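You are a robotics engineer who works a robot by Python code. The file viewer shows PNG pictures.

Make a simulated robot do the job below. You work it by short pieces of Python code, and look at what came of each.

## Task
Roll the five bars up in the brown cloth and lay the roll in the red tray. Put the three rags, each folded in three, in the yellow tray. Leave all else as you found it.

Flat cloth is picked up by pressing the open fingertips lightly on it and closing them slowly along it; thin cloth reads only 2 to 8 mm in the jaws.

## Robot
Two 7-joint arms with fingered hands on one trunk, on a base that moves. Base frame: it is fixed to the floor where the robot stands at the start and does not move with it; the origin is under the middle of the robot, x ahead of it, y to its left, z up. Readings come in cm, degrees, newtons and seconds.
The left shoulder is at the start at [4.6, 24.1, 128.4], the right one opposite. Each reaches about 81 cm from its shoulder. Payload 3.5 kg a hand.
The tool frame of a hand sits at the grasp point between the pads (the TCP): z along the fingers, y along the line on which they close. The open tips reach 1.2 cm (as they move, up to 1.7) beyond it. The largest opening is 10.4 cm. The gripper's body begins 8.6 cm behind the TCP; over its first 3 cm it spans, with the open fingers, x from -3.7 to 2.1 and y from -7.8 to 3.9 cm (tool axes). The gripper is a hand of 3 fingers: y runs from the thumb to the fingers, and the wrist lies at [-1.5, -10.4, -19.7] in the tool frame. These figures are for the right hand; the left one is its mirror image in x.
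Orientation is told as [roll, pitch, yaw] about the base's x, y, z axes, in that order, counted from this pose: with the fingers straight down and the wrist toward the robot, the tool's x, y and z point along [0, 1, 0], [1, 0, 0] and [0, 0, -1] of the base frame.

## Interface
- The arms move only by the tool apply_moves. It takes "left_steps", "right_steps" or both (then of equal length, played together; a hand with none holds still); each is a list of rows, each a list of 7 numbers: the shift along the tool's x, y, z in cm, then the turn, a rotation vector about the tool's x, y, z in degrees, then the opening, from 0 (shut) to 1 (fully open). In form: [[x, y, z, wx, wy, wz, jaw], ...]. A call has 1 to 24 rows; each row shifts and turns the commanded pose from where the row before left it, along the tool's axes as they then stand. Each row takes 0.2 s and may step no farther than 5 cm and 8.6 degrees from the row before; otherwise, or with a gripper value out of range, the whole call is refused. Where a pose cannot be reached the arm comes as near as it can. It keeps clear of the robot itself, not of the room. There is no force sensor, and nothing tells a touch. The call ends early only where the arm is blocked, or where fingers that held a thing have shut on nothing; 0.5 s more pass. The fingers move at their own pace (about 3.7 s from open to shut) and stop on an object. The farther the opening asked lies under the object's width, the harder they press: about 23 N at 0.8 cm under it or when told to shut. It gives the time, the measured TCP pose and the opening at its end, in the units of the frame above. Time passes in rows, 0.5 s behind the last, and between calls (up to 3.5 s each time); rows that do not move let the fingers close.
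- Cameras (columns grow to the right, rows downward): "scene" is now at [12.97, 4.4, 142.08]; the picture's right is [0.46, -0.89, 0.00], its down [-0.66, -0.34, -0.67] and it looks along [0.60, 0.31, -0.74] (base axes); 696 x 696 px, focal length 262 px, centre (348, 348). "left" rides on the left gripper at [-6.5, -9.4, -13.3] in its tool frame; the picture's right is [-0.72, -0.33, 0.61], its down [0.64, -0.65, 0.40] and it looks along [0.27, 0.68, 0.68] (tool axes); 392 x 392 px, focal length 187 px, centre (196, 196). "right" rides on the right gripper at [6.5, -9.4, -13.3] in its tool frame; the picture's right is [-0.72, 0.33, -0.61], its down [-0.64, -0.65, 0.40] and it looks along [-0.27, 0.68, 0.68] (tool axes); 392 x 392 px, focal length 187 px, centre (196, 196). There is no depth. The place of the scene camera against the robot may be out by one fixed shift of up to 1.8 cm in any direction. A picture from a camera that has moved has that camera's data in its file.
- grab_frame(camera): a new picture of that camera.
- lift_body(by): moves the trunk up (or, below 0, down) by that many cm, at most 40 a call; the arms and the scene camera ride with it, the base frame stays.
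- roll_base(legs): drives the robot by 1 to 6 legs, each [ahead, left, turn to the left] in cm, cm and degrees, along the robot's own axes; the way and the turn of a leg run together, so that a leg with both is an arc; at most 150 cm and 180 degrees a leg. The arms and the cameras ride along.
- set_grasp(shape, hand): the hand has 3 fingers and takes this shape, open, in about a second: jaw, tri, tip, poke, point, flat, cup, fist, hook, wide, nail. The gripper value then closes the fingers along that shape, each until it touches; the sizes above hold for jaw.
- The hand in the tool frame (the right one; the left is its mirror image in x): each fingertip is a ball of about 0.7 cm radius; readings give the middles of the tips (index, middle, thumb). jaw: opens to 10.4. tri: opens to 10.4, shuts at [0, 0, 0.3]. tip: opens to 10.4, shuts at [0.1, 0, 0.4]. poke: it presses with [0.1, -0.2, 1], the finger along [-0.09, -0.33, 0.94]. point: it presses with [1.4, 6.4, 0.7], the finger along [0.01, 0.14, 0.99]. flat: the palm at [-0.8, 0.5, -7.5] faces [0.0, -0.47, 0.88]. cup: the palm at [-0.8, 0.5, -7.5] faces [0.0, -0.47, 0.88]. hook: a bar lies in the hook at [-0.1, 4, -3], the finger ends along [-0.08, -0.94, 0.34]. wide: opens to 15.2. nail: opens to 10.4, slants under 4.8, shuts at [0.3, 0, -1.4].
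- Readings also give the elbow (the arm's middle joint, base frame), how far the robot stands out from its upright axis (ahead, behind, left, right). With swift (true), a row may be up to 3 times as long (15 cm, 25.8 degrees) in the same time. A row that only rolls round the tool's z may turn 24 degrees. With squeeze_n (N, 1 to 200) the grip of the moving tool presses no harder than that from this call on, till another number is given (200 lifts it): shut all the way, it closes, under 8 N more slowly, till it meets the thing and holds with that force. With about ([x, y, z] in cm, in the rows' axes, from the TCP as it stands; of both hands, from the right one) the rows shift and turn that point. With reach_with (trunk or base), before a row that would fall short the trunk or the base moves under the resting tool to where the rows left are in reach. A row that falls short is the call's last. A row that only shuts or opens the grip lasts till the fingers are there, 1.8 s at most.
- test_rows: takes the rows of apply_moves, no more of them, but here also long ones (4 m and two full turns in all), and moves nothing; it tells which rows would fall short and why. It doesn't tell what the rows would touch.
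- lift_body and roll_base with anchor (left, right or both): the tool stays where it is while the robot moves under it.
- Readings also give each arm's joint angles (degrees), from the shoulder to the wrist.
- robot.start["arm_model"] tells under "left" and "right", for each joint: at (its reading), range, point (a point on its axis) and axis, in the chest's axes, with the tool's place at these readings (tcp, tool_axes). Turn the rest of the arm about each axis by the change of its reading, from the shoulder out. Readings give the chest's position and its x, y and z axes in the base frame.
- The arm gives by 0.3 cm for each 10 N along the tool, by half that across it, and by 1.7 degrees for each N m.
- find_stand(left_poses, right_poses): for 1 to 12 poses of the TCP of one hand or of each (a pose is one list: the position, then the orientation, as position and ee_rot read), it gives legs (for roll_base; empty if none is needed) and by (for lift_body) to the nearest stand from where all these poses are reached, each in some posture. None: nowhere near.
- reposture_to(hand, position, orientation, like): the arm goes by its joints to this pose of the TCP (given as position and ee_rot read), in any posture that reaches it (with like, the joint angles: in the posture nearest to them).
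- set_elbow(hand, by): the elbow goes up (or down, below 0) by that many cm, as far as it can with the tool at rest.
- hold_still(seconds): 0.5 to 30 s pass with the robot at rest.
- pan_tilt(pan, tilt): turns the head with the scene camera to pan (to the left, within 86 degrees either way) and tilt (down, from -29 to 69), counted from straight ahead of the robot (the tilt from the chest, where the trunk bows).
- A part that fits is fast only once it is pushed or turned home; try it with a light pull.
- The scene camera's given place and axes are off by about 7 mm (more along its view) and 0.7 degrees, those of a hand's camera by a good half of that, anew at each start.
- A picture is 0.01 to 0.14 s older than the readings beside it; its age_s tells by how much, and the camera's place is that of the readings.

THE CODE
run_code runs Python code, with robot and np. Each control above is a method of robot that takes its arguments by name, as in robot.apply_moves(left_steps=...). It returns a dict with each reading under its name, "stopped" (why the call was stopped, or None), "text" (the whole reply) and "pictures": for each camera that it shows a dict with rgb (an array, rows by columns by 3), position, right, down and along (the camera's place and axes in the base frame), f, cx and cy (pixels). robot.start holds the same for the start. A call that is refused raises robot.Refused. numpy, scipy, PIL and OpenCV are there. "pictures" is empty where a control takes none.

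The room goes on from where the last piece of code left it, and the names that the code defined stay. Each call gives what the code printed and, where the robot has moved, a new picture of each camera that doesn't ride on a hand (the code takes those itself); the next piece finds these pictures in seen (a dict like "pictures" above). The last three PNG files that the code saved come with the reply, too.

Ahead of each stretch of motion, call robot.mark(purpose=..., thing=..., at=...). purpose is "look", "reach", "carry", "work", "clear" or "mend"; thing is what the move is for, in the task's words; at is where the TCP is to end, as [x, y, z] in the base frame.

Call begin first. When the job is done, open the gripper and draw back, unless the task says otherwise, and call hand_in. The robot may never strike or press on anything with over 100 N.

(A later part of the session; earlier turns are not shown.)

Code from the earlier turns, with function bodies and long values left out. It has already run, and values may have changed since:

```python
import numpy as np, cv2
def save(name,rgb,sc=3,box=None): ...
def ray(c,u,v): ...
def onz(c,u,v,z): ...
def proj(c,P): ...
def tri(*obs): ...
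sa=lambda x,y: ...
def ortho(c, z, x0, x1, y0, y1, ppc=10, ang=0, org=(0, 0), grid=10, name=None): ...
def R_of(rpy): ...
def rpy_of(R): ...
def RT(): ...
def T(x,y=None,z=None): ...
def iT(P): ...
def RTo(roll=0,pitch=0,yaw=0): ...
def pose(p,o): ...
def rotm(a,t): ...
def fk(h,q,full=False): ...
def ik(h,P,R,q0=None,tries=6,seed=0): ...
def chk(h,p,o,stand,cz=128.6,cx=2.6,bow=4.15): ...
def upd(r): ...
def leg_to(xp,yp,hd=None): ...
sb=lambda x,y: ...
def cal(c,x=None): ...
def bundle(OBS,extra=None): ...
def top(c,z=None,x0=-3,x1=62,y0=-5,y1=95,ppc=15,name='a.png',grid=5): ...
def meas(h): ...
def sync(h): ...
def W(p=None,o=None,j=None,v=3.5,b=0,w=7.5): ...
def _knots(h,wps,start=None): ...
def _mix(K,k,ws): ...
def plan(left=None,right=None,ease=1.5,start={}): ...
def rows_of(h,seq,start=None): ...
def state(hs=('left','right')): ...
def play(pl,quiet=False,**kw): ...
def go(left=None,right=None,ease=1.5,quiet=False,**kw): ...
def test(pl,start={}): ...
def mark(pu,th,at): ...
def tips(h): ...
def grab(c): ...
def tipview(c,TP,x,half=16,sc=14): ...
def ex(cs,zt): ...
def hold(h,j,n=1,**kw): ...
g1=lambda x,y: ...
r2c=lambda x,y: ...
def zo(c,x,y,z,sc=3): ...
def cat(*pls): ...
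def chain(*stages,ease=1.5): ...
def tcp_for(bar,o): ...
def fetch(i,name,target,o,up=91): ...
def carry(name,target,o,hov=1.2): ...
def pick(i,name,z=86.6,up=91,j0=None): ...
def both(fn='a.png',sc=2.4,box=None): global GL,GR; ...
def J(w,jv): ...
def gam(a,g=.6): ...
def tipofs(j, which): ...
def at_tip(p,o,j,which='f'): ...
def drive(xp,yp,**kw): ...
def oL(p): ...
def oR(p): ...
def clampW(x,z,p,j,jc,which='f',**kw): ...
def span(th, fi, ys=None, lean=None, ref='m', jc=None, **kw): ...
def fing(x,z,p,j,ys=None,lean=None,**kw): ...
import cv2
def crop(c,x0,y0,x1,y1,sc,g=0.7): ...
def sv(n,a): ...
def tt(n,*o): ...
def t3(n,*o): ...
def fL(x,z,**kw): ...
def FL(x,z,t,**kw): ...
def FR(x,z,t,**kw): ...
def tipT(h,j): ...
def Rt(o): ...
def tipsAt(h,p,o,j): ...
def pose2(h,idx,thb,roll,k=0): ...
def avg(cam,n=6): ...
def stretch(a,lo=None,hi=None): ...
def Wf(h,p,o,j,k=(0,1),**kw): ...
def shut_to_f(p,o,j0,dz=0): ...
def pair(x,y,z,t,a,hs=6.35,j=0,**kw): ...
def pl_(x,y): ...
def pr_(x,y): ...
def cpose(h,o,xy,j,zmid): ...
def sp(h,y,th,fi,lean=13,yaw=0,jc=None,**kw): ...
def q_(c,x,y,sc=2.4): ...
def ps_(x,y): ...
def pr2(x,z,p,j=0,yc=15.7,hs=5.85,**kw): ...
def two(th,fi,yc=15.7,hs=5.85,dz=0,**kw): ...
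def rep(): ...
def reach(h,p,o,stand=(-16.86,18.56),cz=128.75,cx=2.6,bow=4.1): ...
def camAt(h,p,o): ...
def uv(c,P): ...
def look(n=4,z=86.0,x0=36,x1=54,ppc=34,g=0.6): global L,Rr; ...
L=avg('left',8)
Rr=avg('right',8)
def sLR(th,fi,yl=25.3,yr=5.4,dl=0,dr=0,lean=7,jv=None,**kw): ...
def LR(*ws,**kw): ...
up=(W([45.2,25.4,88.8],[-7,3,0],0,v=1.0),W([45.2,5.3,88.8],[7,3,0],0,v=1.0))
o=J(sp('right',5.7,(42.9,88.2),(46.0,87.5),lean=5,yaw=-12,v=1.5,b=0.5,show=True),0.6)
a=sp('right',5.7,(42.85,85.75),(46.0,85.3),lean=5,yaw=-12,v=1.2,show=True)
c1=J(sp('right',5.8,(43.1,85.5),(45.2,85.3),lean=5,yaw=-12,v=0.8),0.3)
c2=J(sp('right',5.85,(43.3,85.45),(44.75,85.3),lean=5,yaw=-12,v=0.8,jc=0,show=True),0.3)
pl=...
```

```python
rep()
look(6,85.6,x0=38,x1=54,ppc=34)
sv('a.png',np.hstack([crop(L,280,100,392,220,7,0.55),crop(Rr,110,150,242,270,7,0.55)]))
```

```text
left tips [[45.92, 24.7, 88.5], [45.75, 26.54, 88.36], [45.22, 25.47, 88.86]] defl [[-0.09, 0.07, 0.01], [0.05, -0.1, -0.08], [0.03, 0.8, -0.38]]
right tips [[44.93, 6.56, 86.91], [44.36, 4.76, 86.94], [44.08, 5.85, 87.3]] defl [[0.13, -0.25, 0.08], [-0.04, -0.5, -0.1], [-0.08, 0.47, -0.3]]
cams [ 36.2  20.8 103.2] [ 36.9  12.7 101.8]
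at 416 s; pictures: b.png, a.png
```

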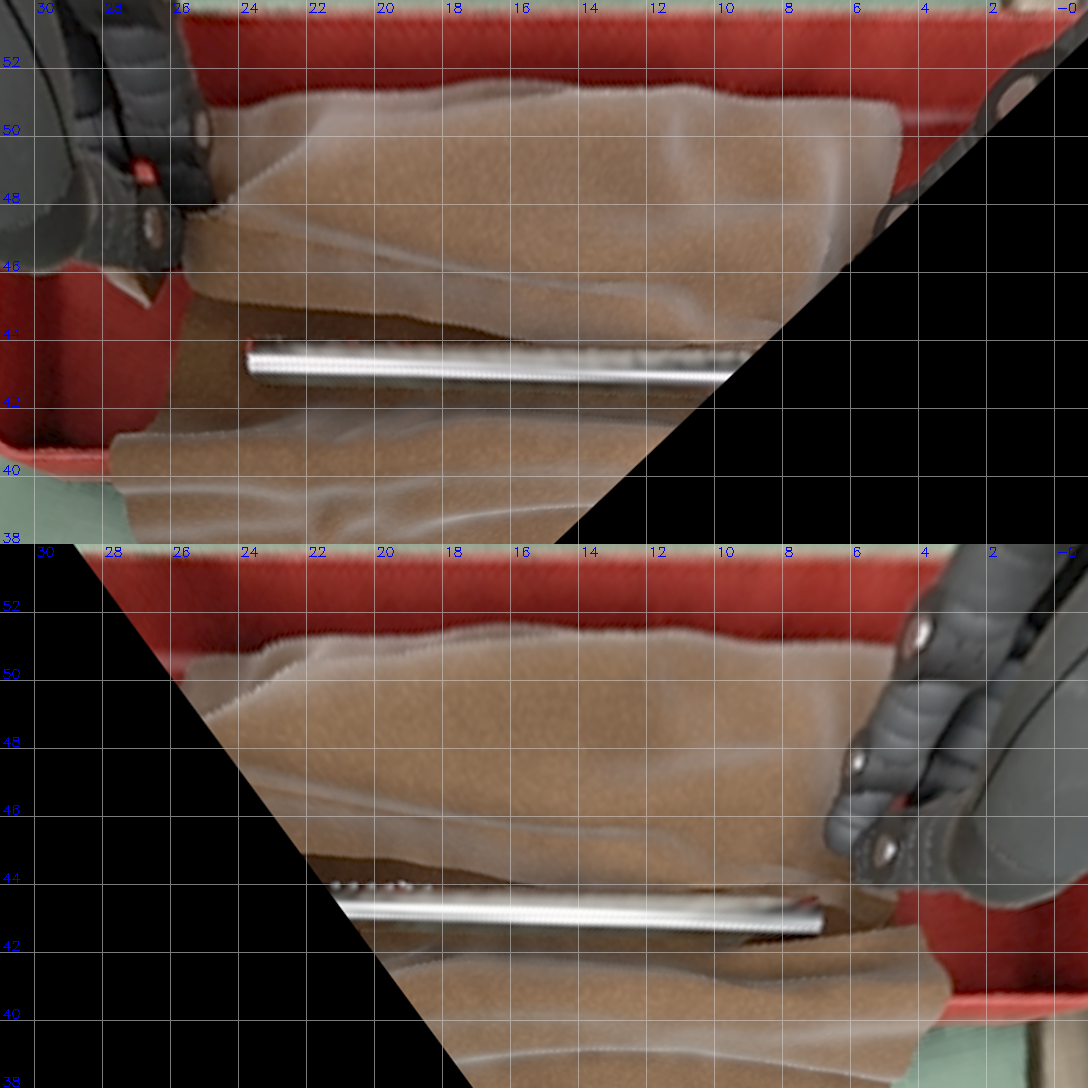

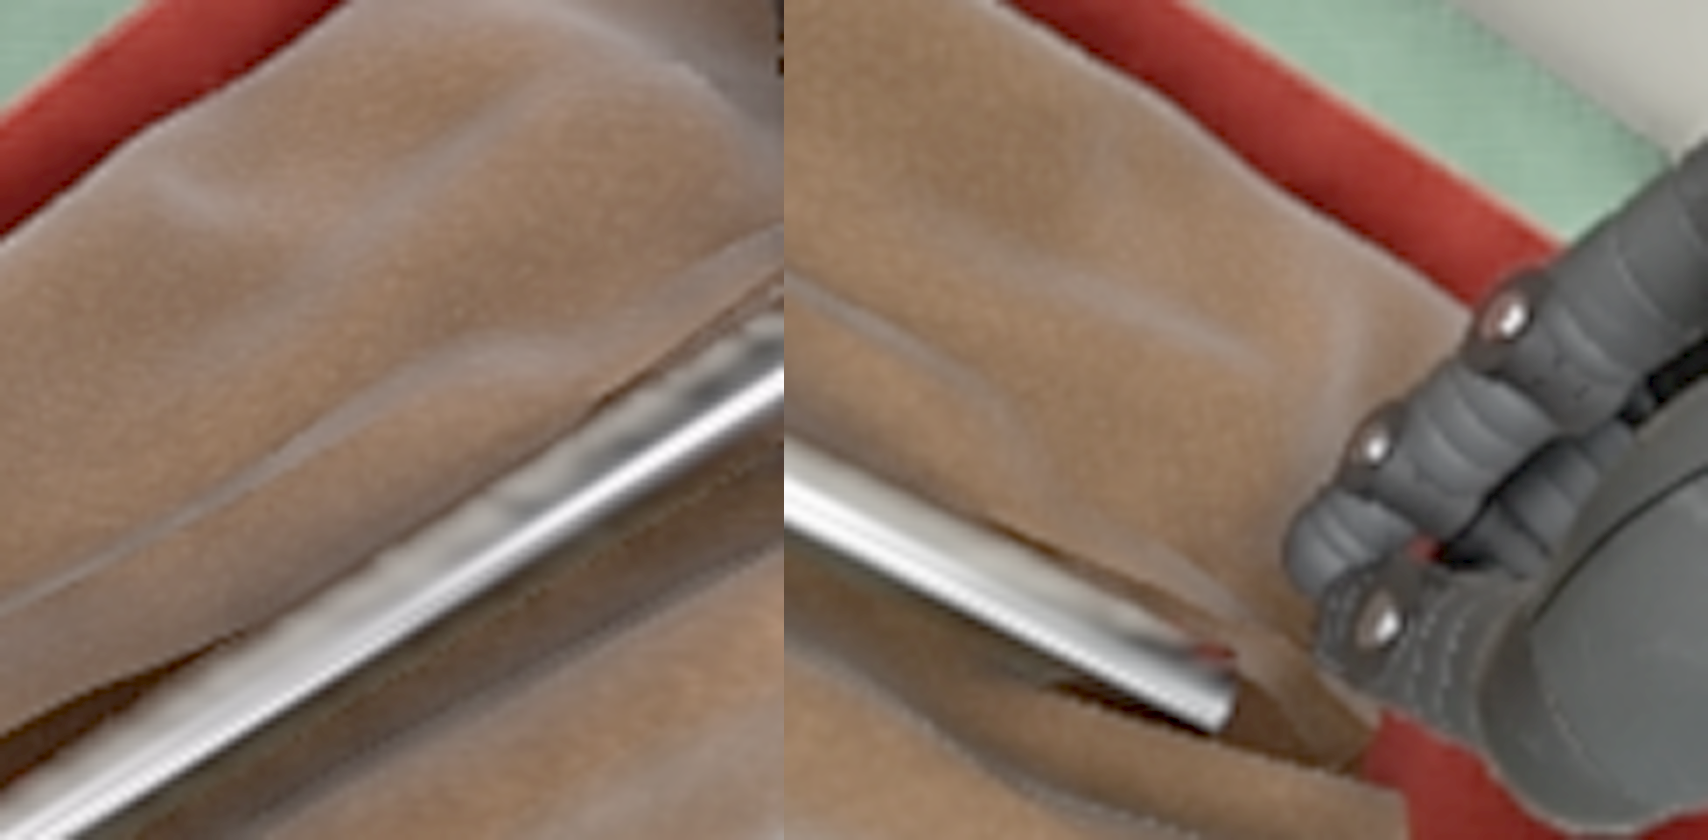

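```python
kw=dict(lean=-1,yaw=-12)
o=J(sp('right',5.6,(43.5,87.2),(47.0,86.9),v=1.5,b=0.3,show=True,**kw),0.6)
a=sp('right',5.6,(43.55,85.15),(46.9,85.12),v=1.0,show=True,**kw)
pl=chain(dict(right=[o,a]));play(pl);rep()
look(3,85.2,x0=38,x1=54,ppc=34)
sv('a.png',crop(Rr,110,150,242,270,7,0.55))
```

```text
right [45.42 87.4   4.19  2.37]
right [45.37 85.49  0.14  2.21]
rows 8 clock 417.9 wall 7
  right [45.4   5.55 85.68] [ -1.   0. -12.] grip 2.07 dP [ 0.04 -0.05  0.19] dR 0.1 q [  80   12 -117   57   49  -47   87] elb [ 17.  -9. 120.]
left tips [[45.89, 24.7, 88.53], [45.72, 26.54, 88.39], [45.19, 25.47, 88.89]] defl [[-0.09, 0.07, 0.01], [0.05, -0.1, -0.08], [0.03, 0.8, -0.38]]
right tips [[47.29, 5.72, 85.3], [46.97, 4.13, 85.29], [43.41, 5.96, 85.37]] defl [[-0.03, 0.01, -0.01], [0.05, 0.03, 0.03], [-0.01, -0.19, -0.03]]
cams [ 36.2  20.8 103.2] [37.6 14.2 98.9]
at 418 s; pictures: scene, b.png, a.png
```

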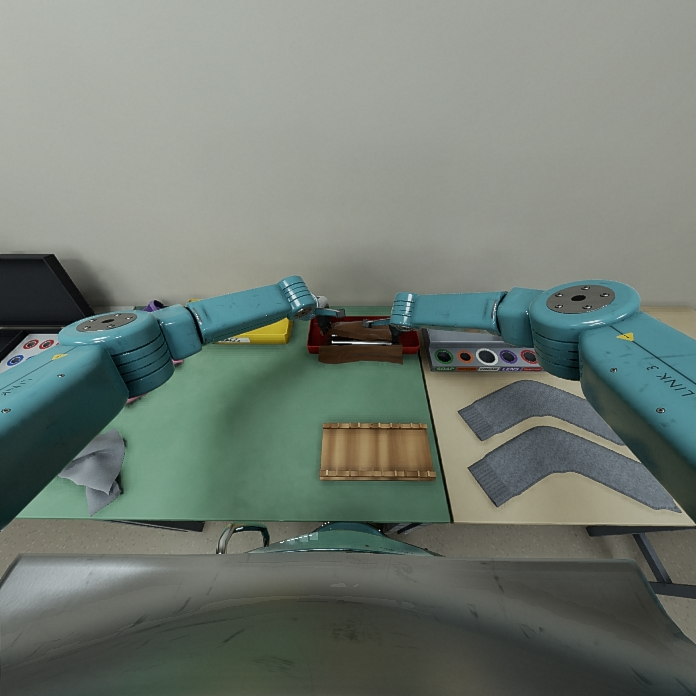

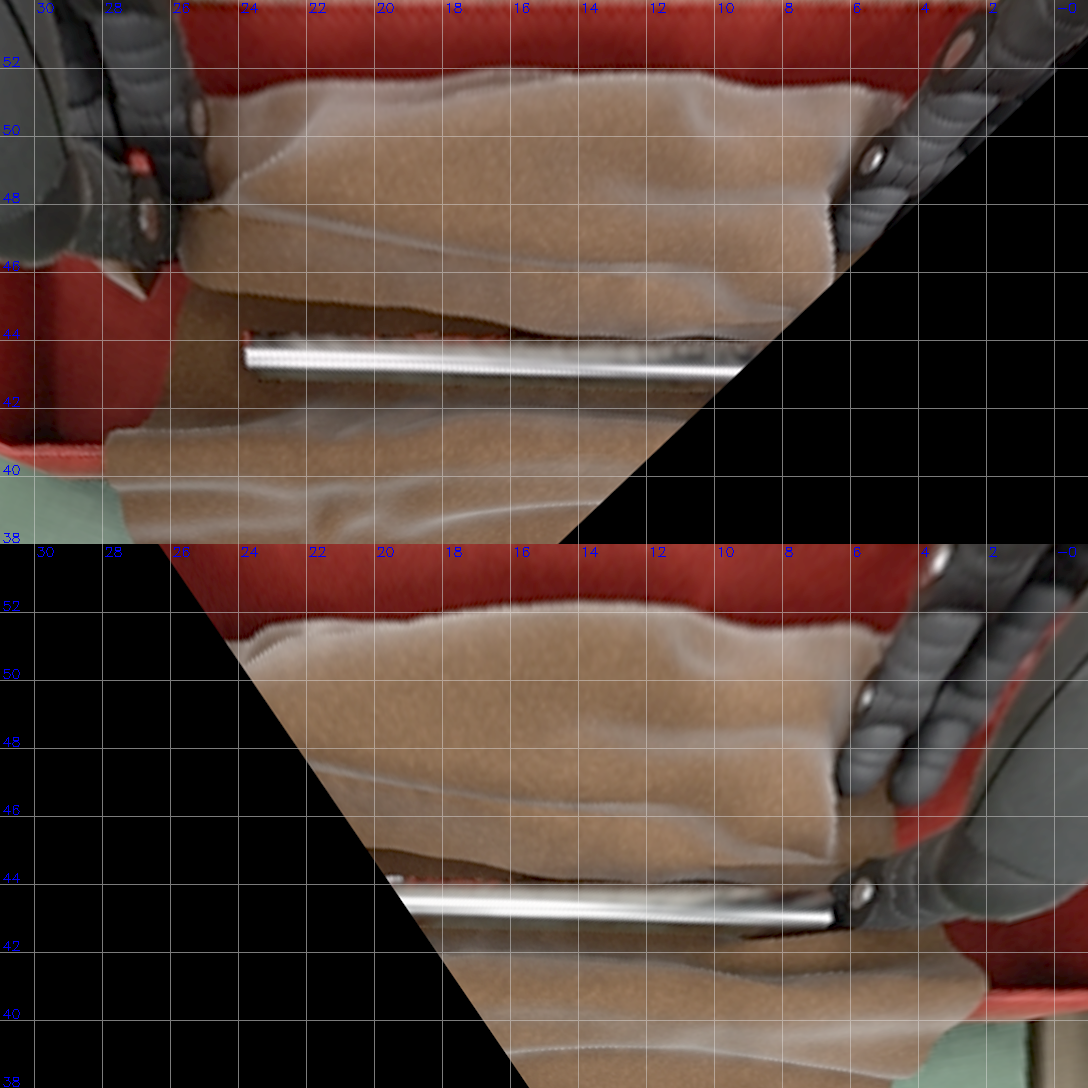

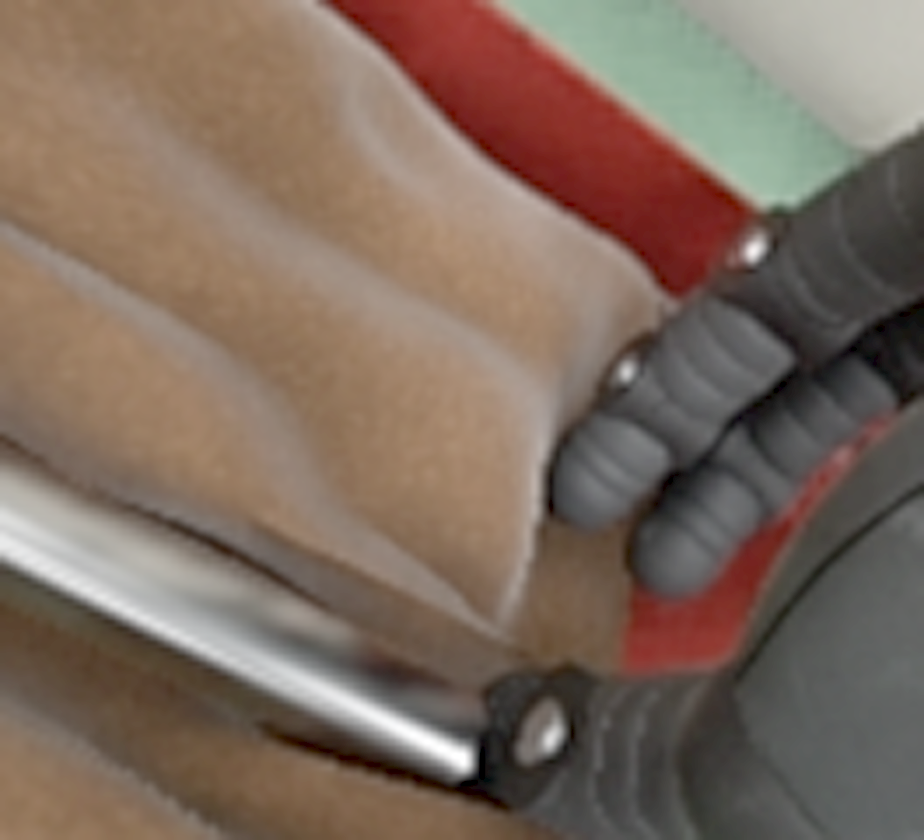

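```python
c1=J(sp('right',5.65,(43.9,85.08),(46.3,85.05),v=0.6,**kw),0.28)
c2=J(sp('right',5.7,(44.25,85.1),(45.7,85.08),v=0.6,jc=0,show=True,**kw),0.28)
pl=chain(dict(right=[c1,c2],ease=0.7),dict(n=2,right=0));play(pl);rep()
sv('c.png',crop(avg('right',3),110,150,242,270,7,0.55))
go(None,[W([45.0,5.6,87.4],[0,1,-10],0,v=0.8)]);rep()
look(4,86.3,x0=38,x1=54,ppc=34)
sv('a.png',crop(Rr,60,120,242,270,6,0.55))
```

```text
right [ 4.511e+01  8.544e+01 -3.000e-02  2.700e-01]
rows 11 clock 420.8 wall 11
  right [45.14  5.56 85.54] [ -1.1   0.1 -12. ] grip 0.31 dP [ 0.02 -0.14  0.1 ] dR 0.2 q [  80   13 -117   58   49  -47   87] elb [ 17.  -9. 120.]
left tips [[45.91, 24.71, 88.5], [45.74, 26.54, 88.36], [45.21, 25.48, 88.86]] defl [[-0.09, 0.07, 0.01], [0.05, -0.1, -0.08], [0.03, 0.8, -0.38]]
right tips [[45.84, 6.25, 85.3], [45.22, 4.48, 85.53], [45.34, 5.41, 85.77]] defl [[0.23, -0.15, -0.16], [0.06, -0.39, -0.35], [-0.11, 0.98, -0.57]]
STOPPED stopped in row 4 (right hand): the held thing left the tool; the commanded pose is now the measured one
clock: 422.3
left_position: [91.46, 38.63, 88.83]
left_ee_rot: [-7.3, 2.3, 17.2]
left_grip_width: 0.04
left_shape: jaw
left_fingertips: [[-0.69, 0.77, 0.39], [1.15, 0.6, 0.3], [0.03, 0.05, -0.04]]
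left_joint angles: [71.1, 12.1, -89.8, 57.2, 45.3, -48.3, 63.9]
left_elbow: [56.7, 50.5, 117.0]
right_position: [97.18, 19.61, 87.36]
right_ee_rot: [-0.2, 0.9, 7.1]
right_grip_width: 0.0
right_shape: jaw
right_fingertips: [[0.6, 0.48, 0.44], [-1.24, 0.24, 0.41], [-0.13, -0.29, 0.26]]
right_joint angles: [82.2, 15.6, -115.8, 62.3, 49.9, -47.5, 85.3]
right_elbow: [74.8, -3.8, 121.4]
right joints allow 
  right [44.98  5.59 87.36] [ -0.2   0.9 -10.2] grip 0.0 dP [-0.02 -0.01 -0.04] dR 0.3 q [  82   16 -116   62   50  -48   85] elb [ 17. -10. 121.]
Traceback (most recent call last):
  File "code185", line 5, in <module>
    go(None,[W([45.0,5.6,87.4],[0,1,-10],0,v=0.8)]);rep()
    ~~^^^^^^^^^^^^^^^^^^^^^^^^^^^^^^^^^^^^^^^^^^^^^
  File "code11", line 65, in go
    def go(left=None,right=None,ease=1.5,quiet=False,**kw): return play(plan(left,right,ease),quiet,**kw)
                                                                   ~~~~^^^^^^^^^^^^^^^^^^^^^^^^^^^^^^^^^^
  File "code11", line 62, in play
    raise RuntimeError('stopped')
RuntimeError: stopped
at 422 s; pictures: scene, c.png
```

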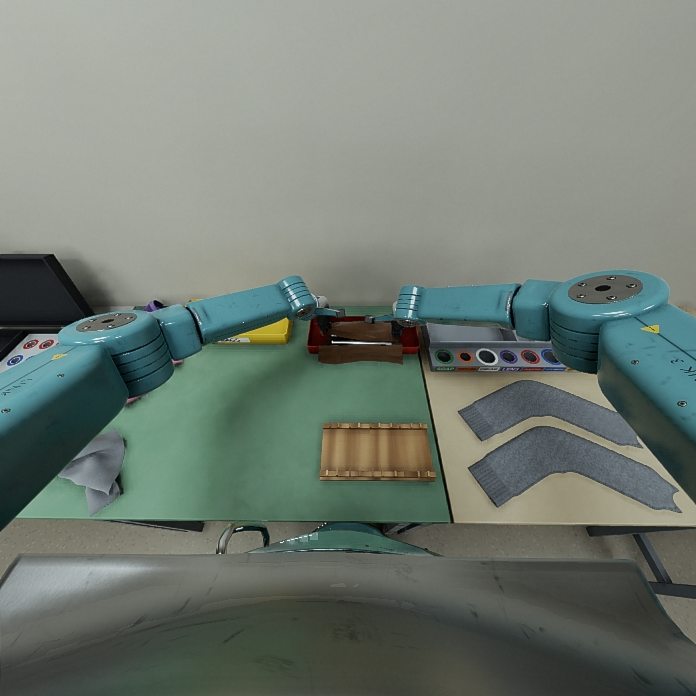

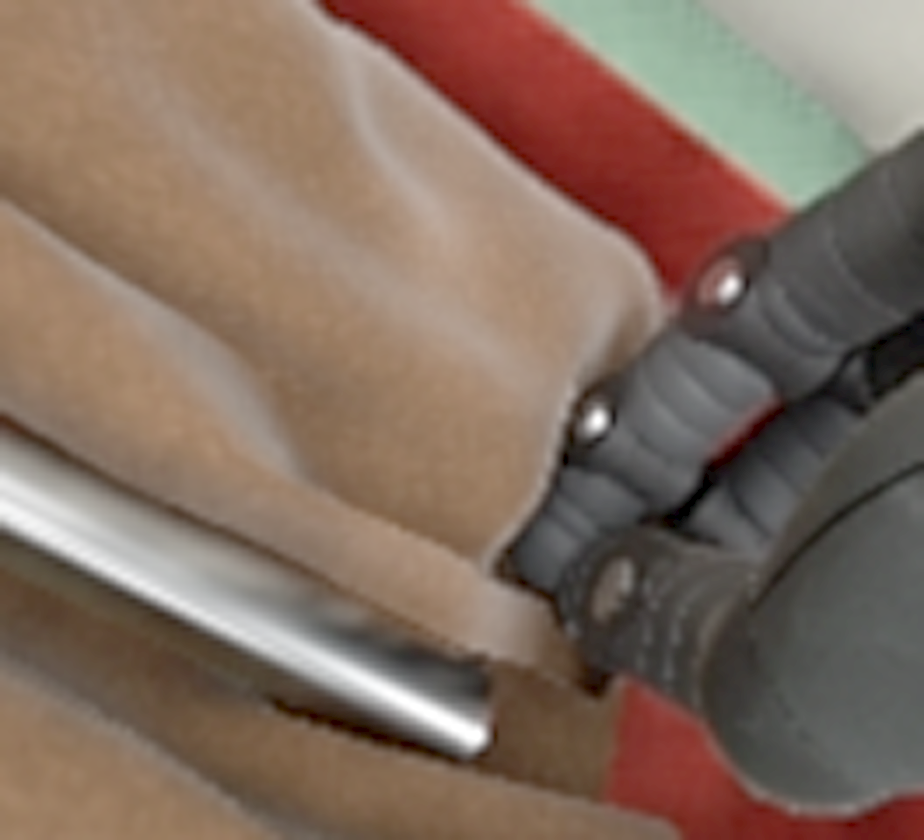

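```python
rep()
look(6,86.0,x0=38,x1=54,ppc=34)
sv('a.png',np.hstack([crop(L,170,90,392,270,4.5,0.55),crop(Rr,60,120,242,300,4.5,0.55)]))
```

```text
left tips [[45.93, 24.71, 88.5], [45.75, 26.55, 88.36], [45.22, 25.48, 88.86]] defl [[-0.09, 0.07, 0.01], [0.05, -0.1, -0.08], [0.03, 0.8, -0.38]]
right tips [[45.55, 6.09, 86.91], [44.99, 4.32, 86.95], [44.66, 5.51, 87.11]] defl [[0.0, -0.22, 0.06], [-0.14, -0.46, 0.03], [-0.13, 0.46, -0.08]]
cams [ 36.2  20.8 103.2] [ 37.1  13.8 100.8]
at 423 s; pictures: b.png, a.png
```

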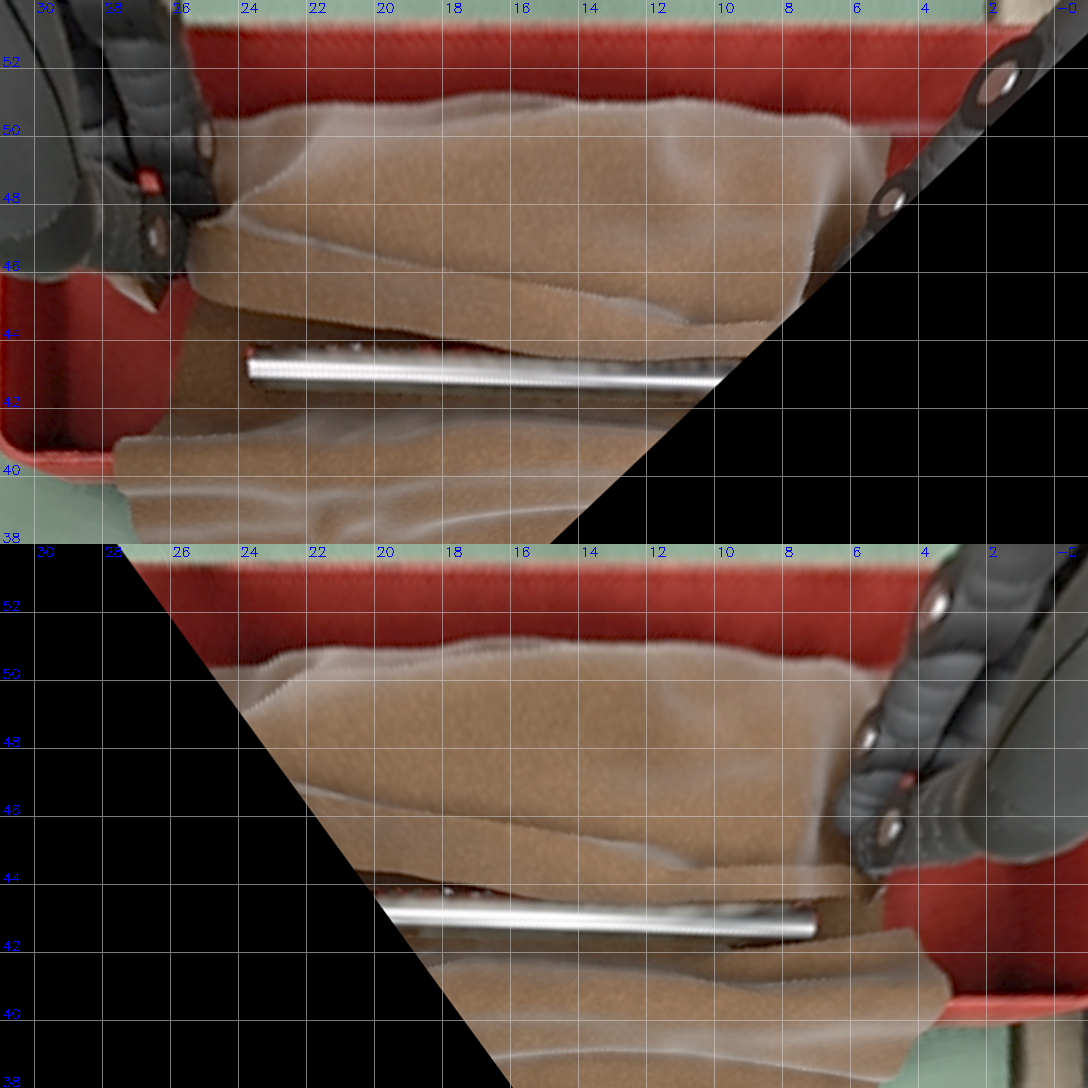

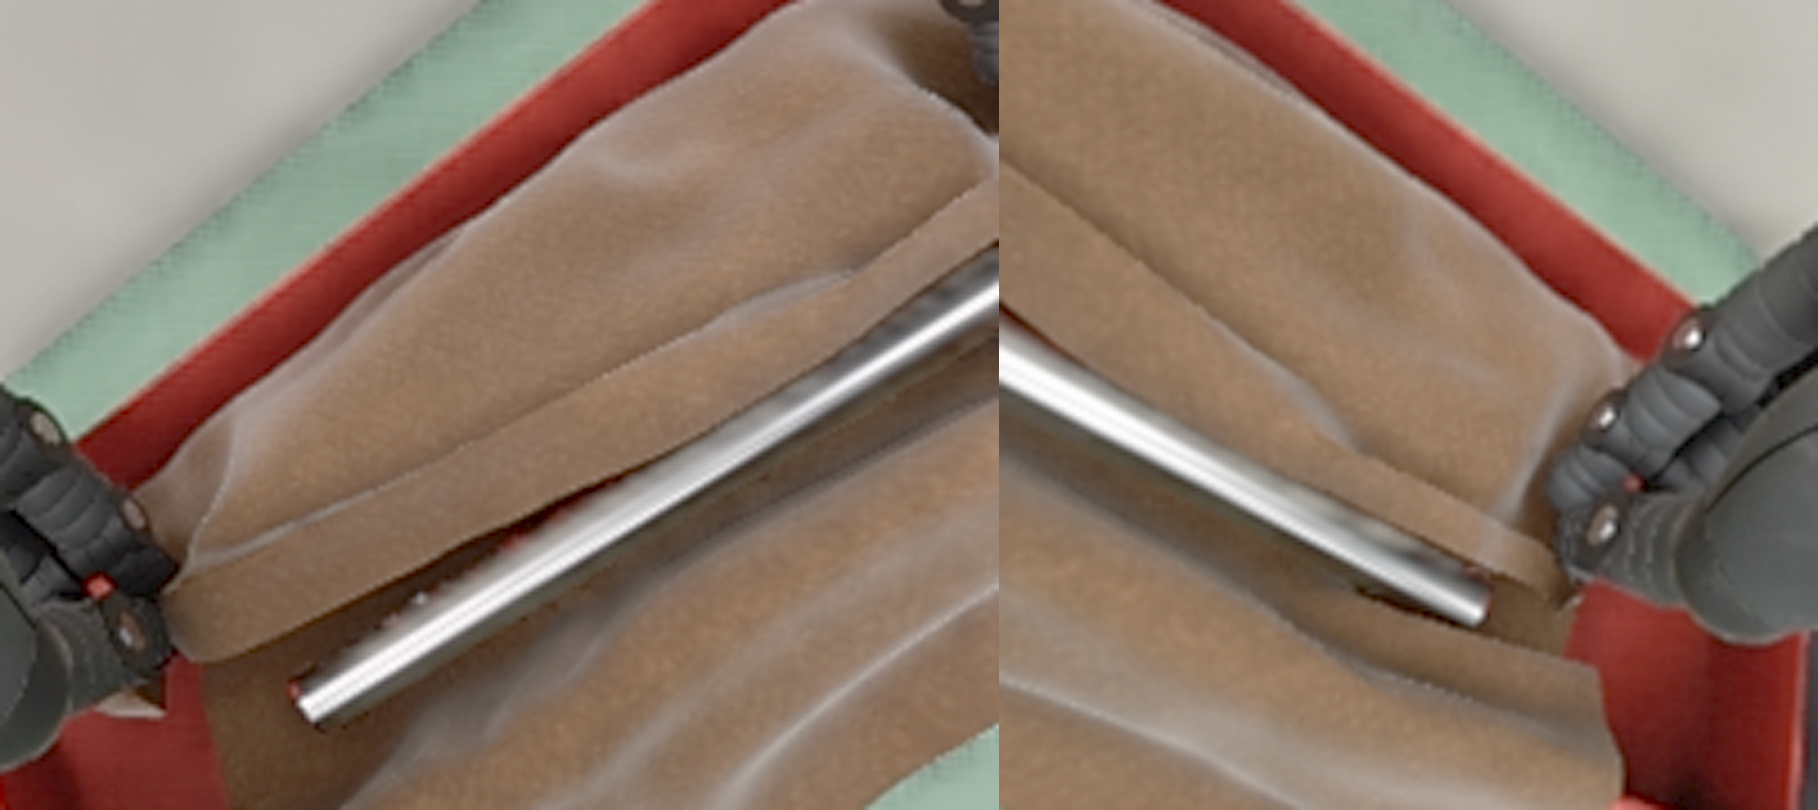

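```python
L=avg('left',16)
a=cv2.resize(L['rgb'][200:275,195:300].astype(np.float32),None,fx=12,fy=12,interpolation=cv2.INTER_CUBIC)
sv('a.png',np.clip((a/110).clip(0,1)**0.7*255,0,255).astype(np.uint8))
S=avg('scene',8);sv('b.png',crop(S,305,300,425,372,11,0.6))
```

```text
at 423 s; pictures: a.png, b.png
```

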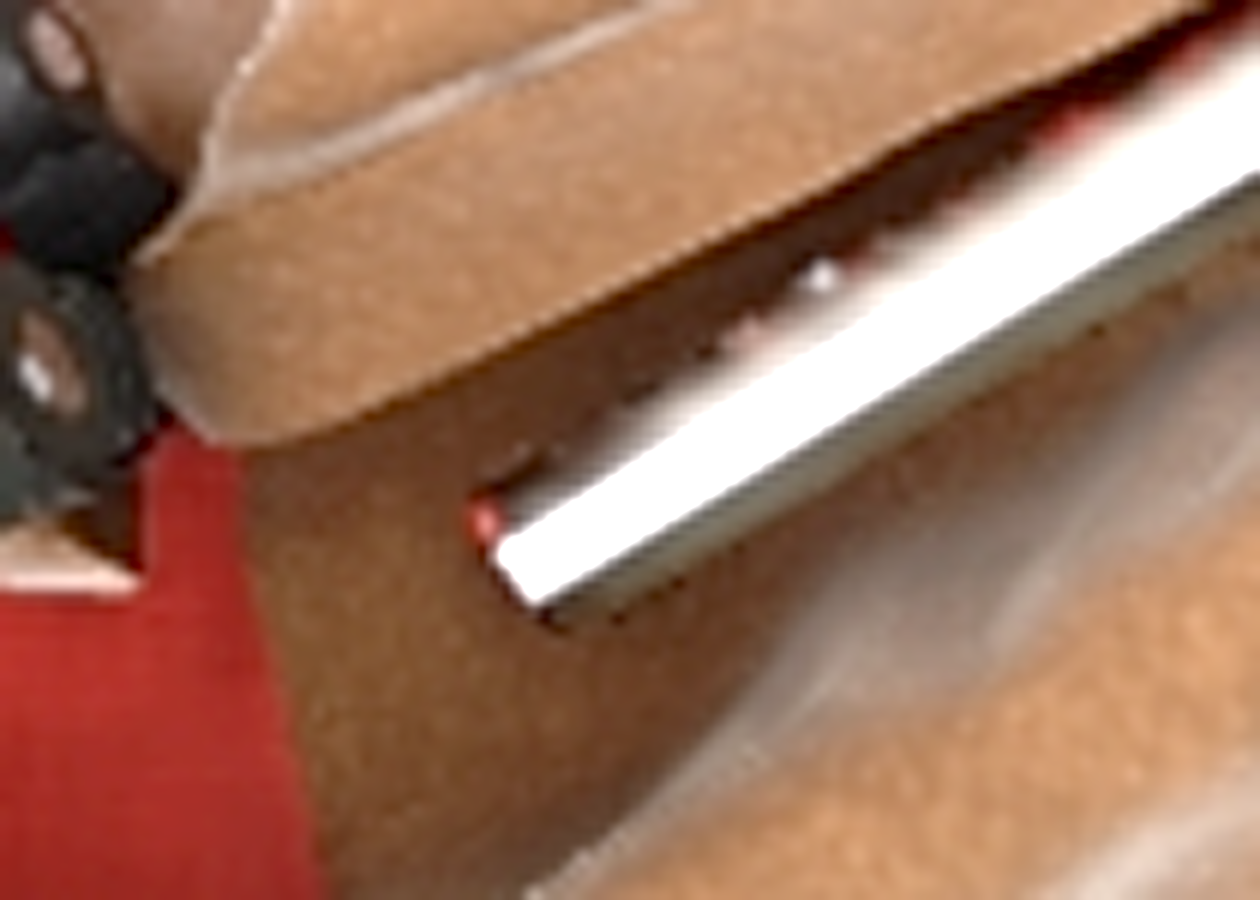

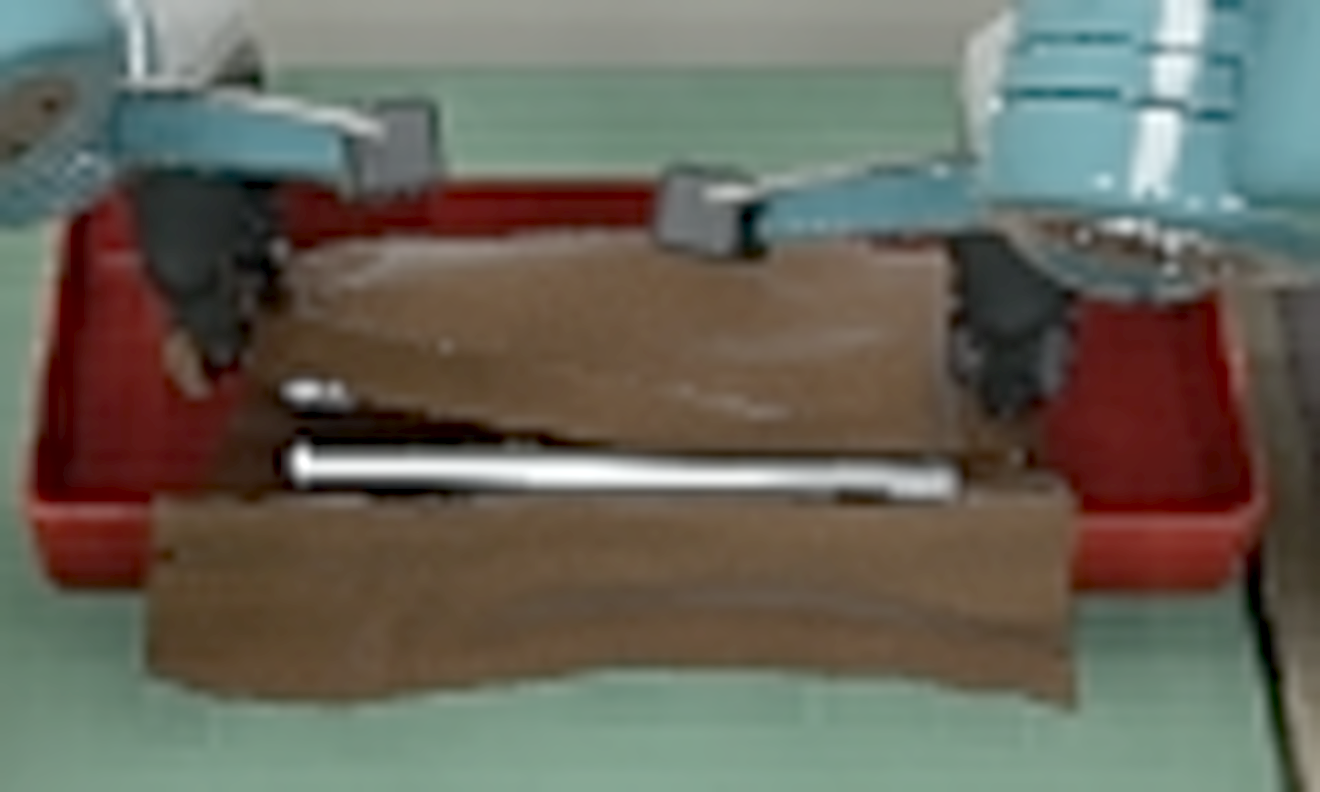

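```python
kw=dict(lean=2,yaw=0)
o=J(sp('right',8.6,(43.2,88.0),(46.9,87.8),v=1.5,b=0.5,**kw),0.6)
a=sp('right',9.0,(43.15,86.5),(47.0,86.25),v=1.0,show=True,**kw)
c1=J(sp('right',9.0,(43.3,86.45),(45.8,86.2),v=0.6,**kw),0.3)
c2=J(sp('right',9.0,(43.55,86.4),(45.0,86.25),v=0.6,jc=0,show=True,**kw),0.3)
pl=chain(dict(right=[o,a]),dict(right=[c1,c2],ease=0.7),dict(n=2,right=0));play(pl);rep()
look(4,86.3,x0=38,x1=54,ppc=34)
sv('a.png',np.hstack([crop(L,170,90,392,270,4.5,0.55),crop(Rr,60,120,242,300,4.5,0.55)]))
```

```text
right [45.12 86.75  2.55  2.41]
right [4.432e+01 8.670e+01 2.820e+00 1.000e-02]
rows 18 clock 427.4 wall 14
  right [44.31  9.03 86.74] [2.  2.6 0.1] grip 0.43 dP [-0.01  0.03  0.04] dR 0.2 q [  81   14 -114   60   54  -41   74] elb [ 17.  -9. 121.]
left tips [[45.92, 24.7, 88.5], [45.75, 26.54, 88.36], [45.22, 25.47, 88.86]] defl [[-0.09, 0.07, 0.01], [0.05, -0.1, -0.08], [0.03, 0.8, -0.38]]
right tips [[45.16, 9.41, 86.37], [44.73, 7.89, 86.48], [44.48, 8.9, 87.06]] defl [[-0.23, 0.17, -0.04], [-0.05, -0.27, -0.18], [-0.12, 0.9, -0.67]]
cams [ 36.2  20.8 103.2] [ 35.5  15.1 100.7]
at 427 s; pictures: scene, b.png, a.png
```

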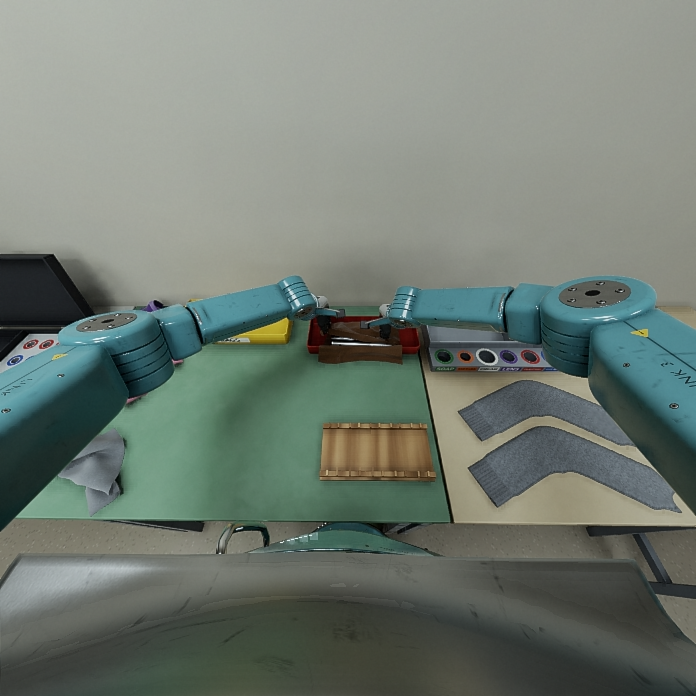

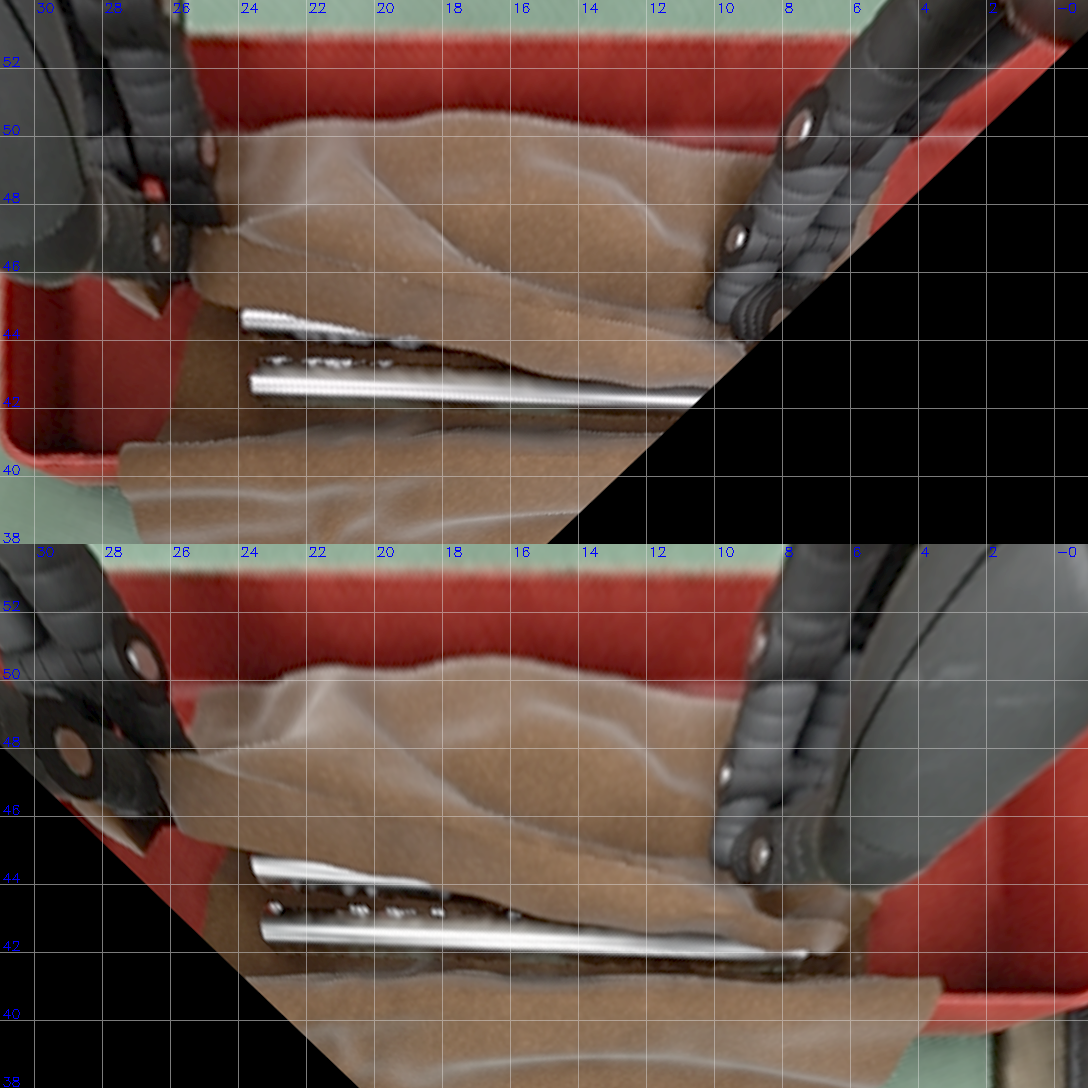

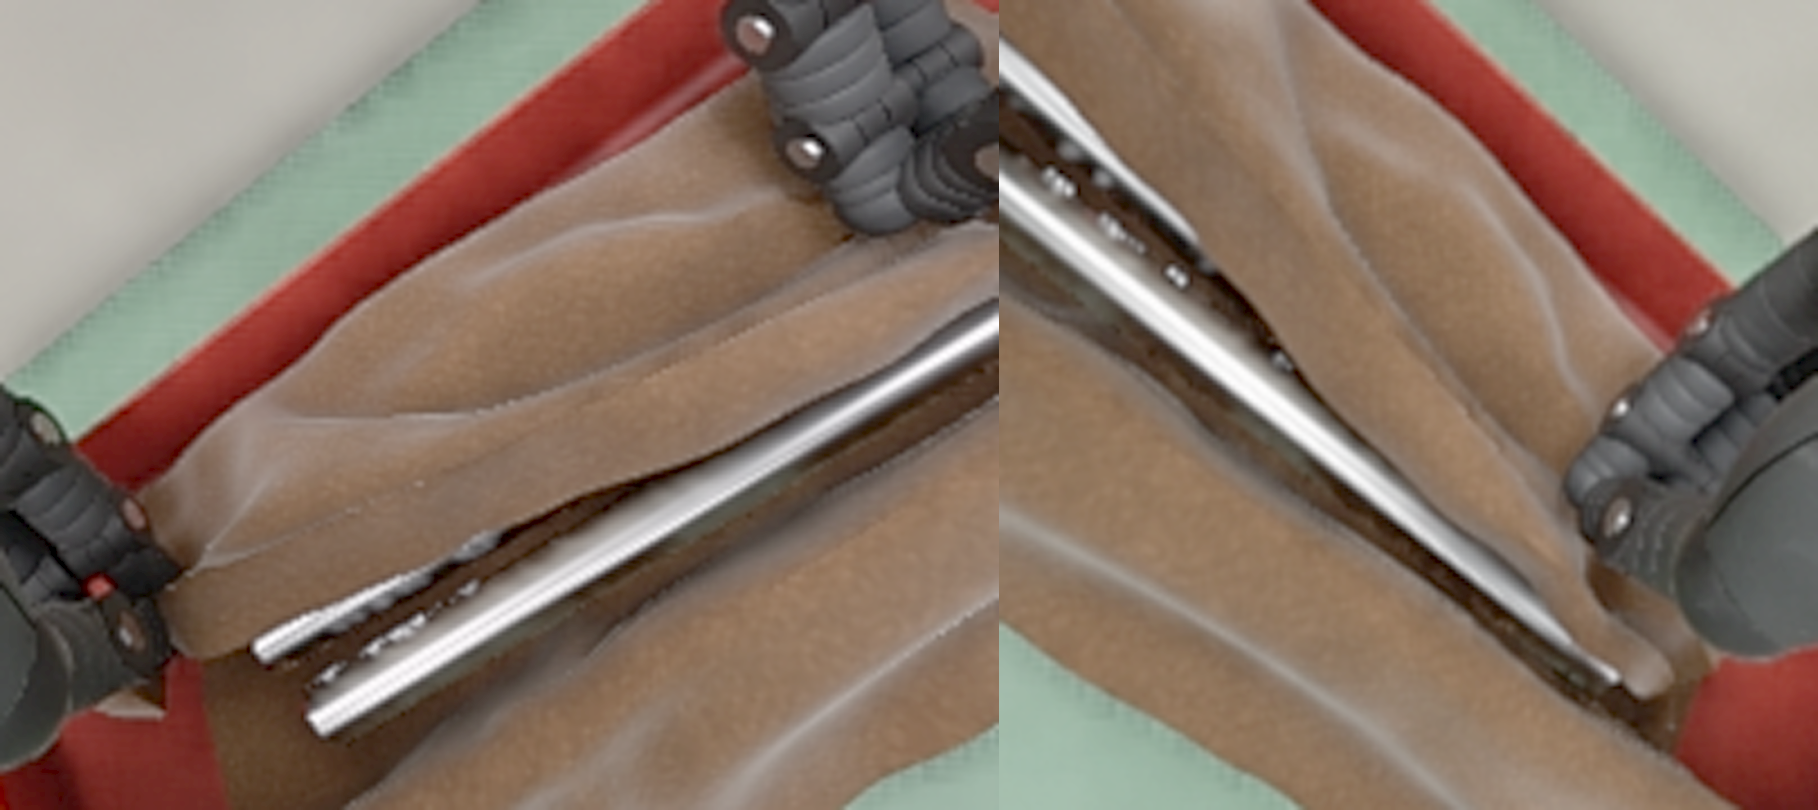

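```python
try: go(None,[W([44.7,8.8,89.2],[3,3,0],0,v=0.8)])
except RuntimeError: pass
rep()
look(4,86.6,x0=38,x1=54,ppc=34)
sv('a.png',np.hstack([crop(L,170,90,392,270,4.5,0.55),crop(Rr,60,120,242,300,4.5,0.55)]))
```

```text
rows 5 clock 429.0 wall 5
  right [44.66  8.8  89.26] [2.7 3.  0.1] grip 0.04 dP [-0.04 -0.    0.06] dR 0.3 q [  84   16 -114   64   58  -42   73] elb [ 17. -10. 122.]
left tips [[45.93, 24.72, 88.5], [45.76, 26.56, 88.36], [45.23, 25.49, 88.86]] defl [[-0.09, 0.07, 0.01], [0.05, -0.1, -0.08], [0.03, 0.8, -0.38]]
right tips [[44.74, 9.57, 88.89], [45.05, 7.69, 89.02], [45.41, 8.71, 89.68]] defl [[0.15, -0.6, 0.02], [-0.02, -0.3, -0.21], [-0.07, 1.48, -0.8]]
cams [ 36.2  20.8 103.2] [ 36.   14.8 103.4]
at 429 s; pictures: scene, b.png, a.png
```

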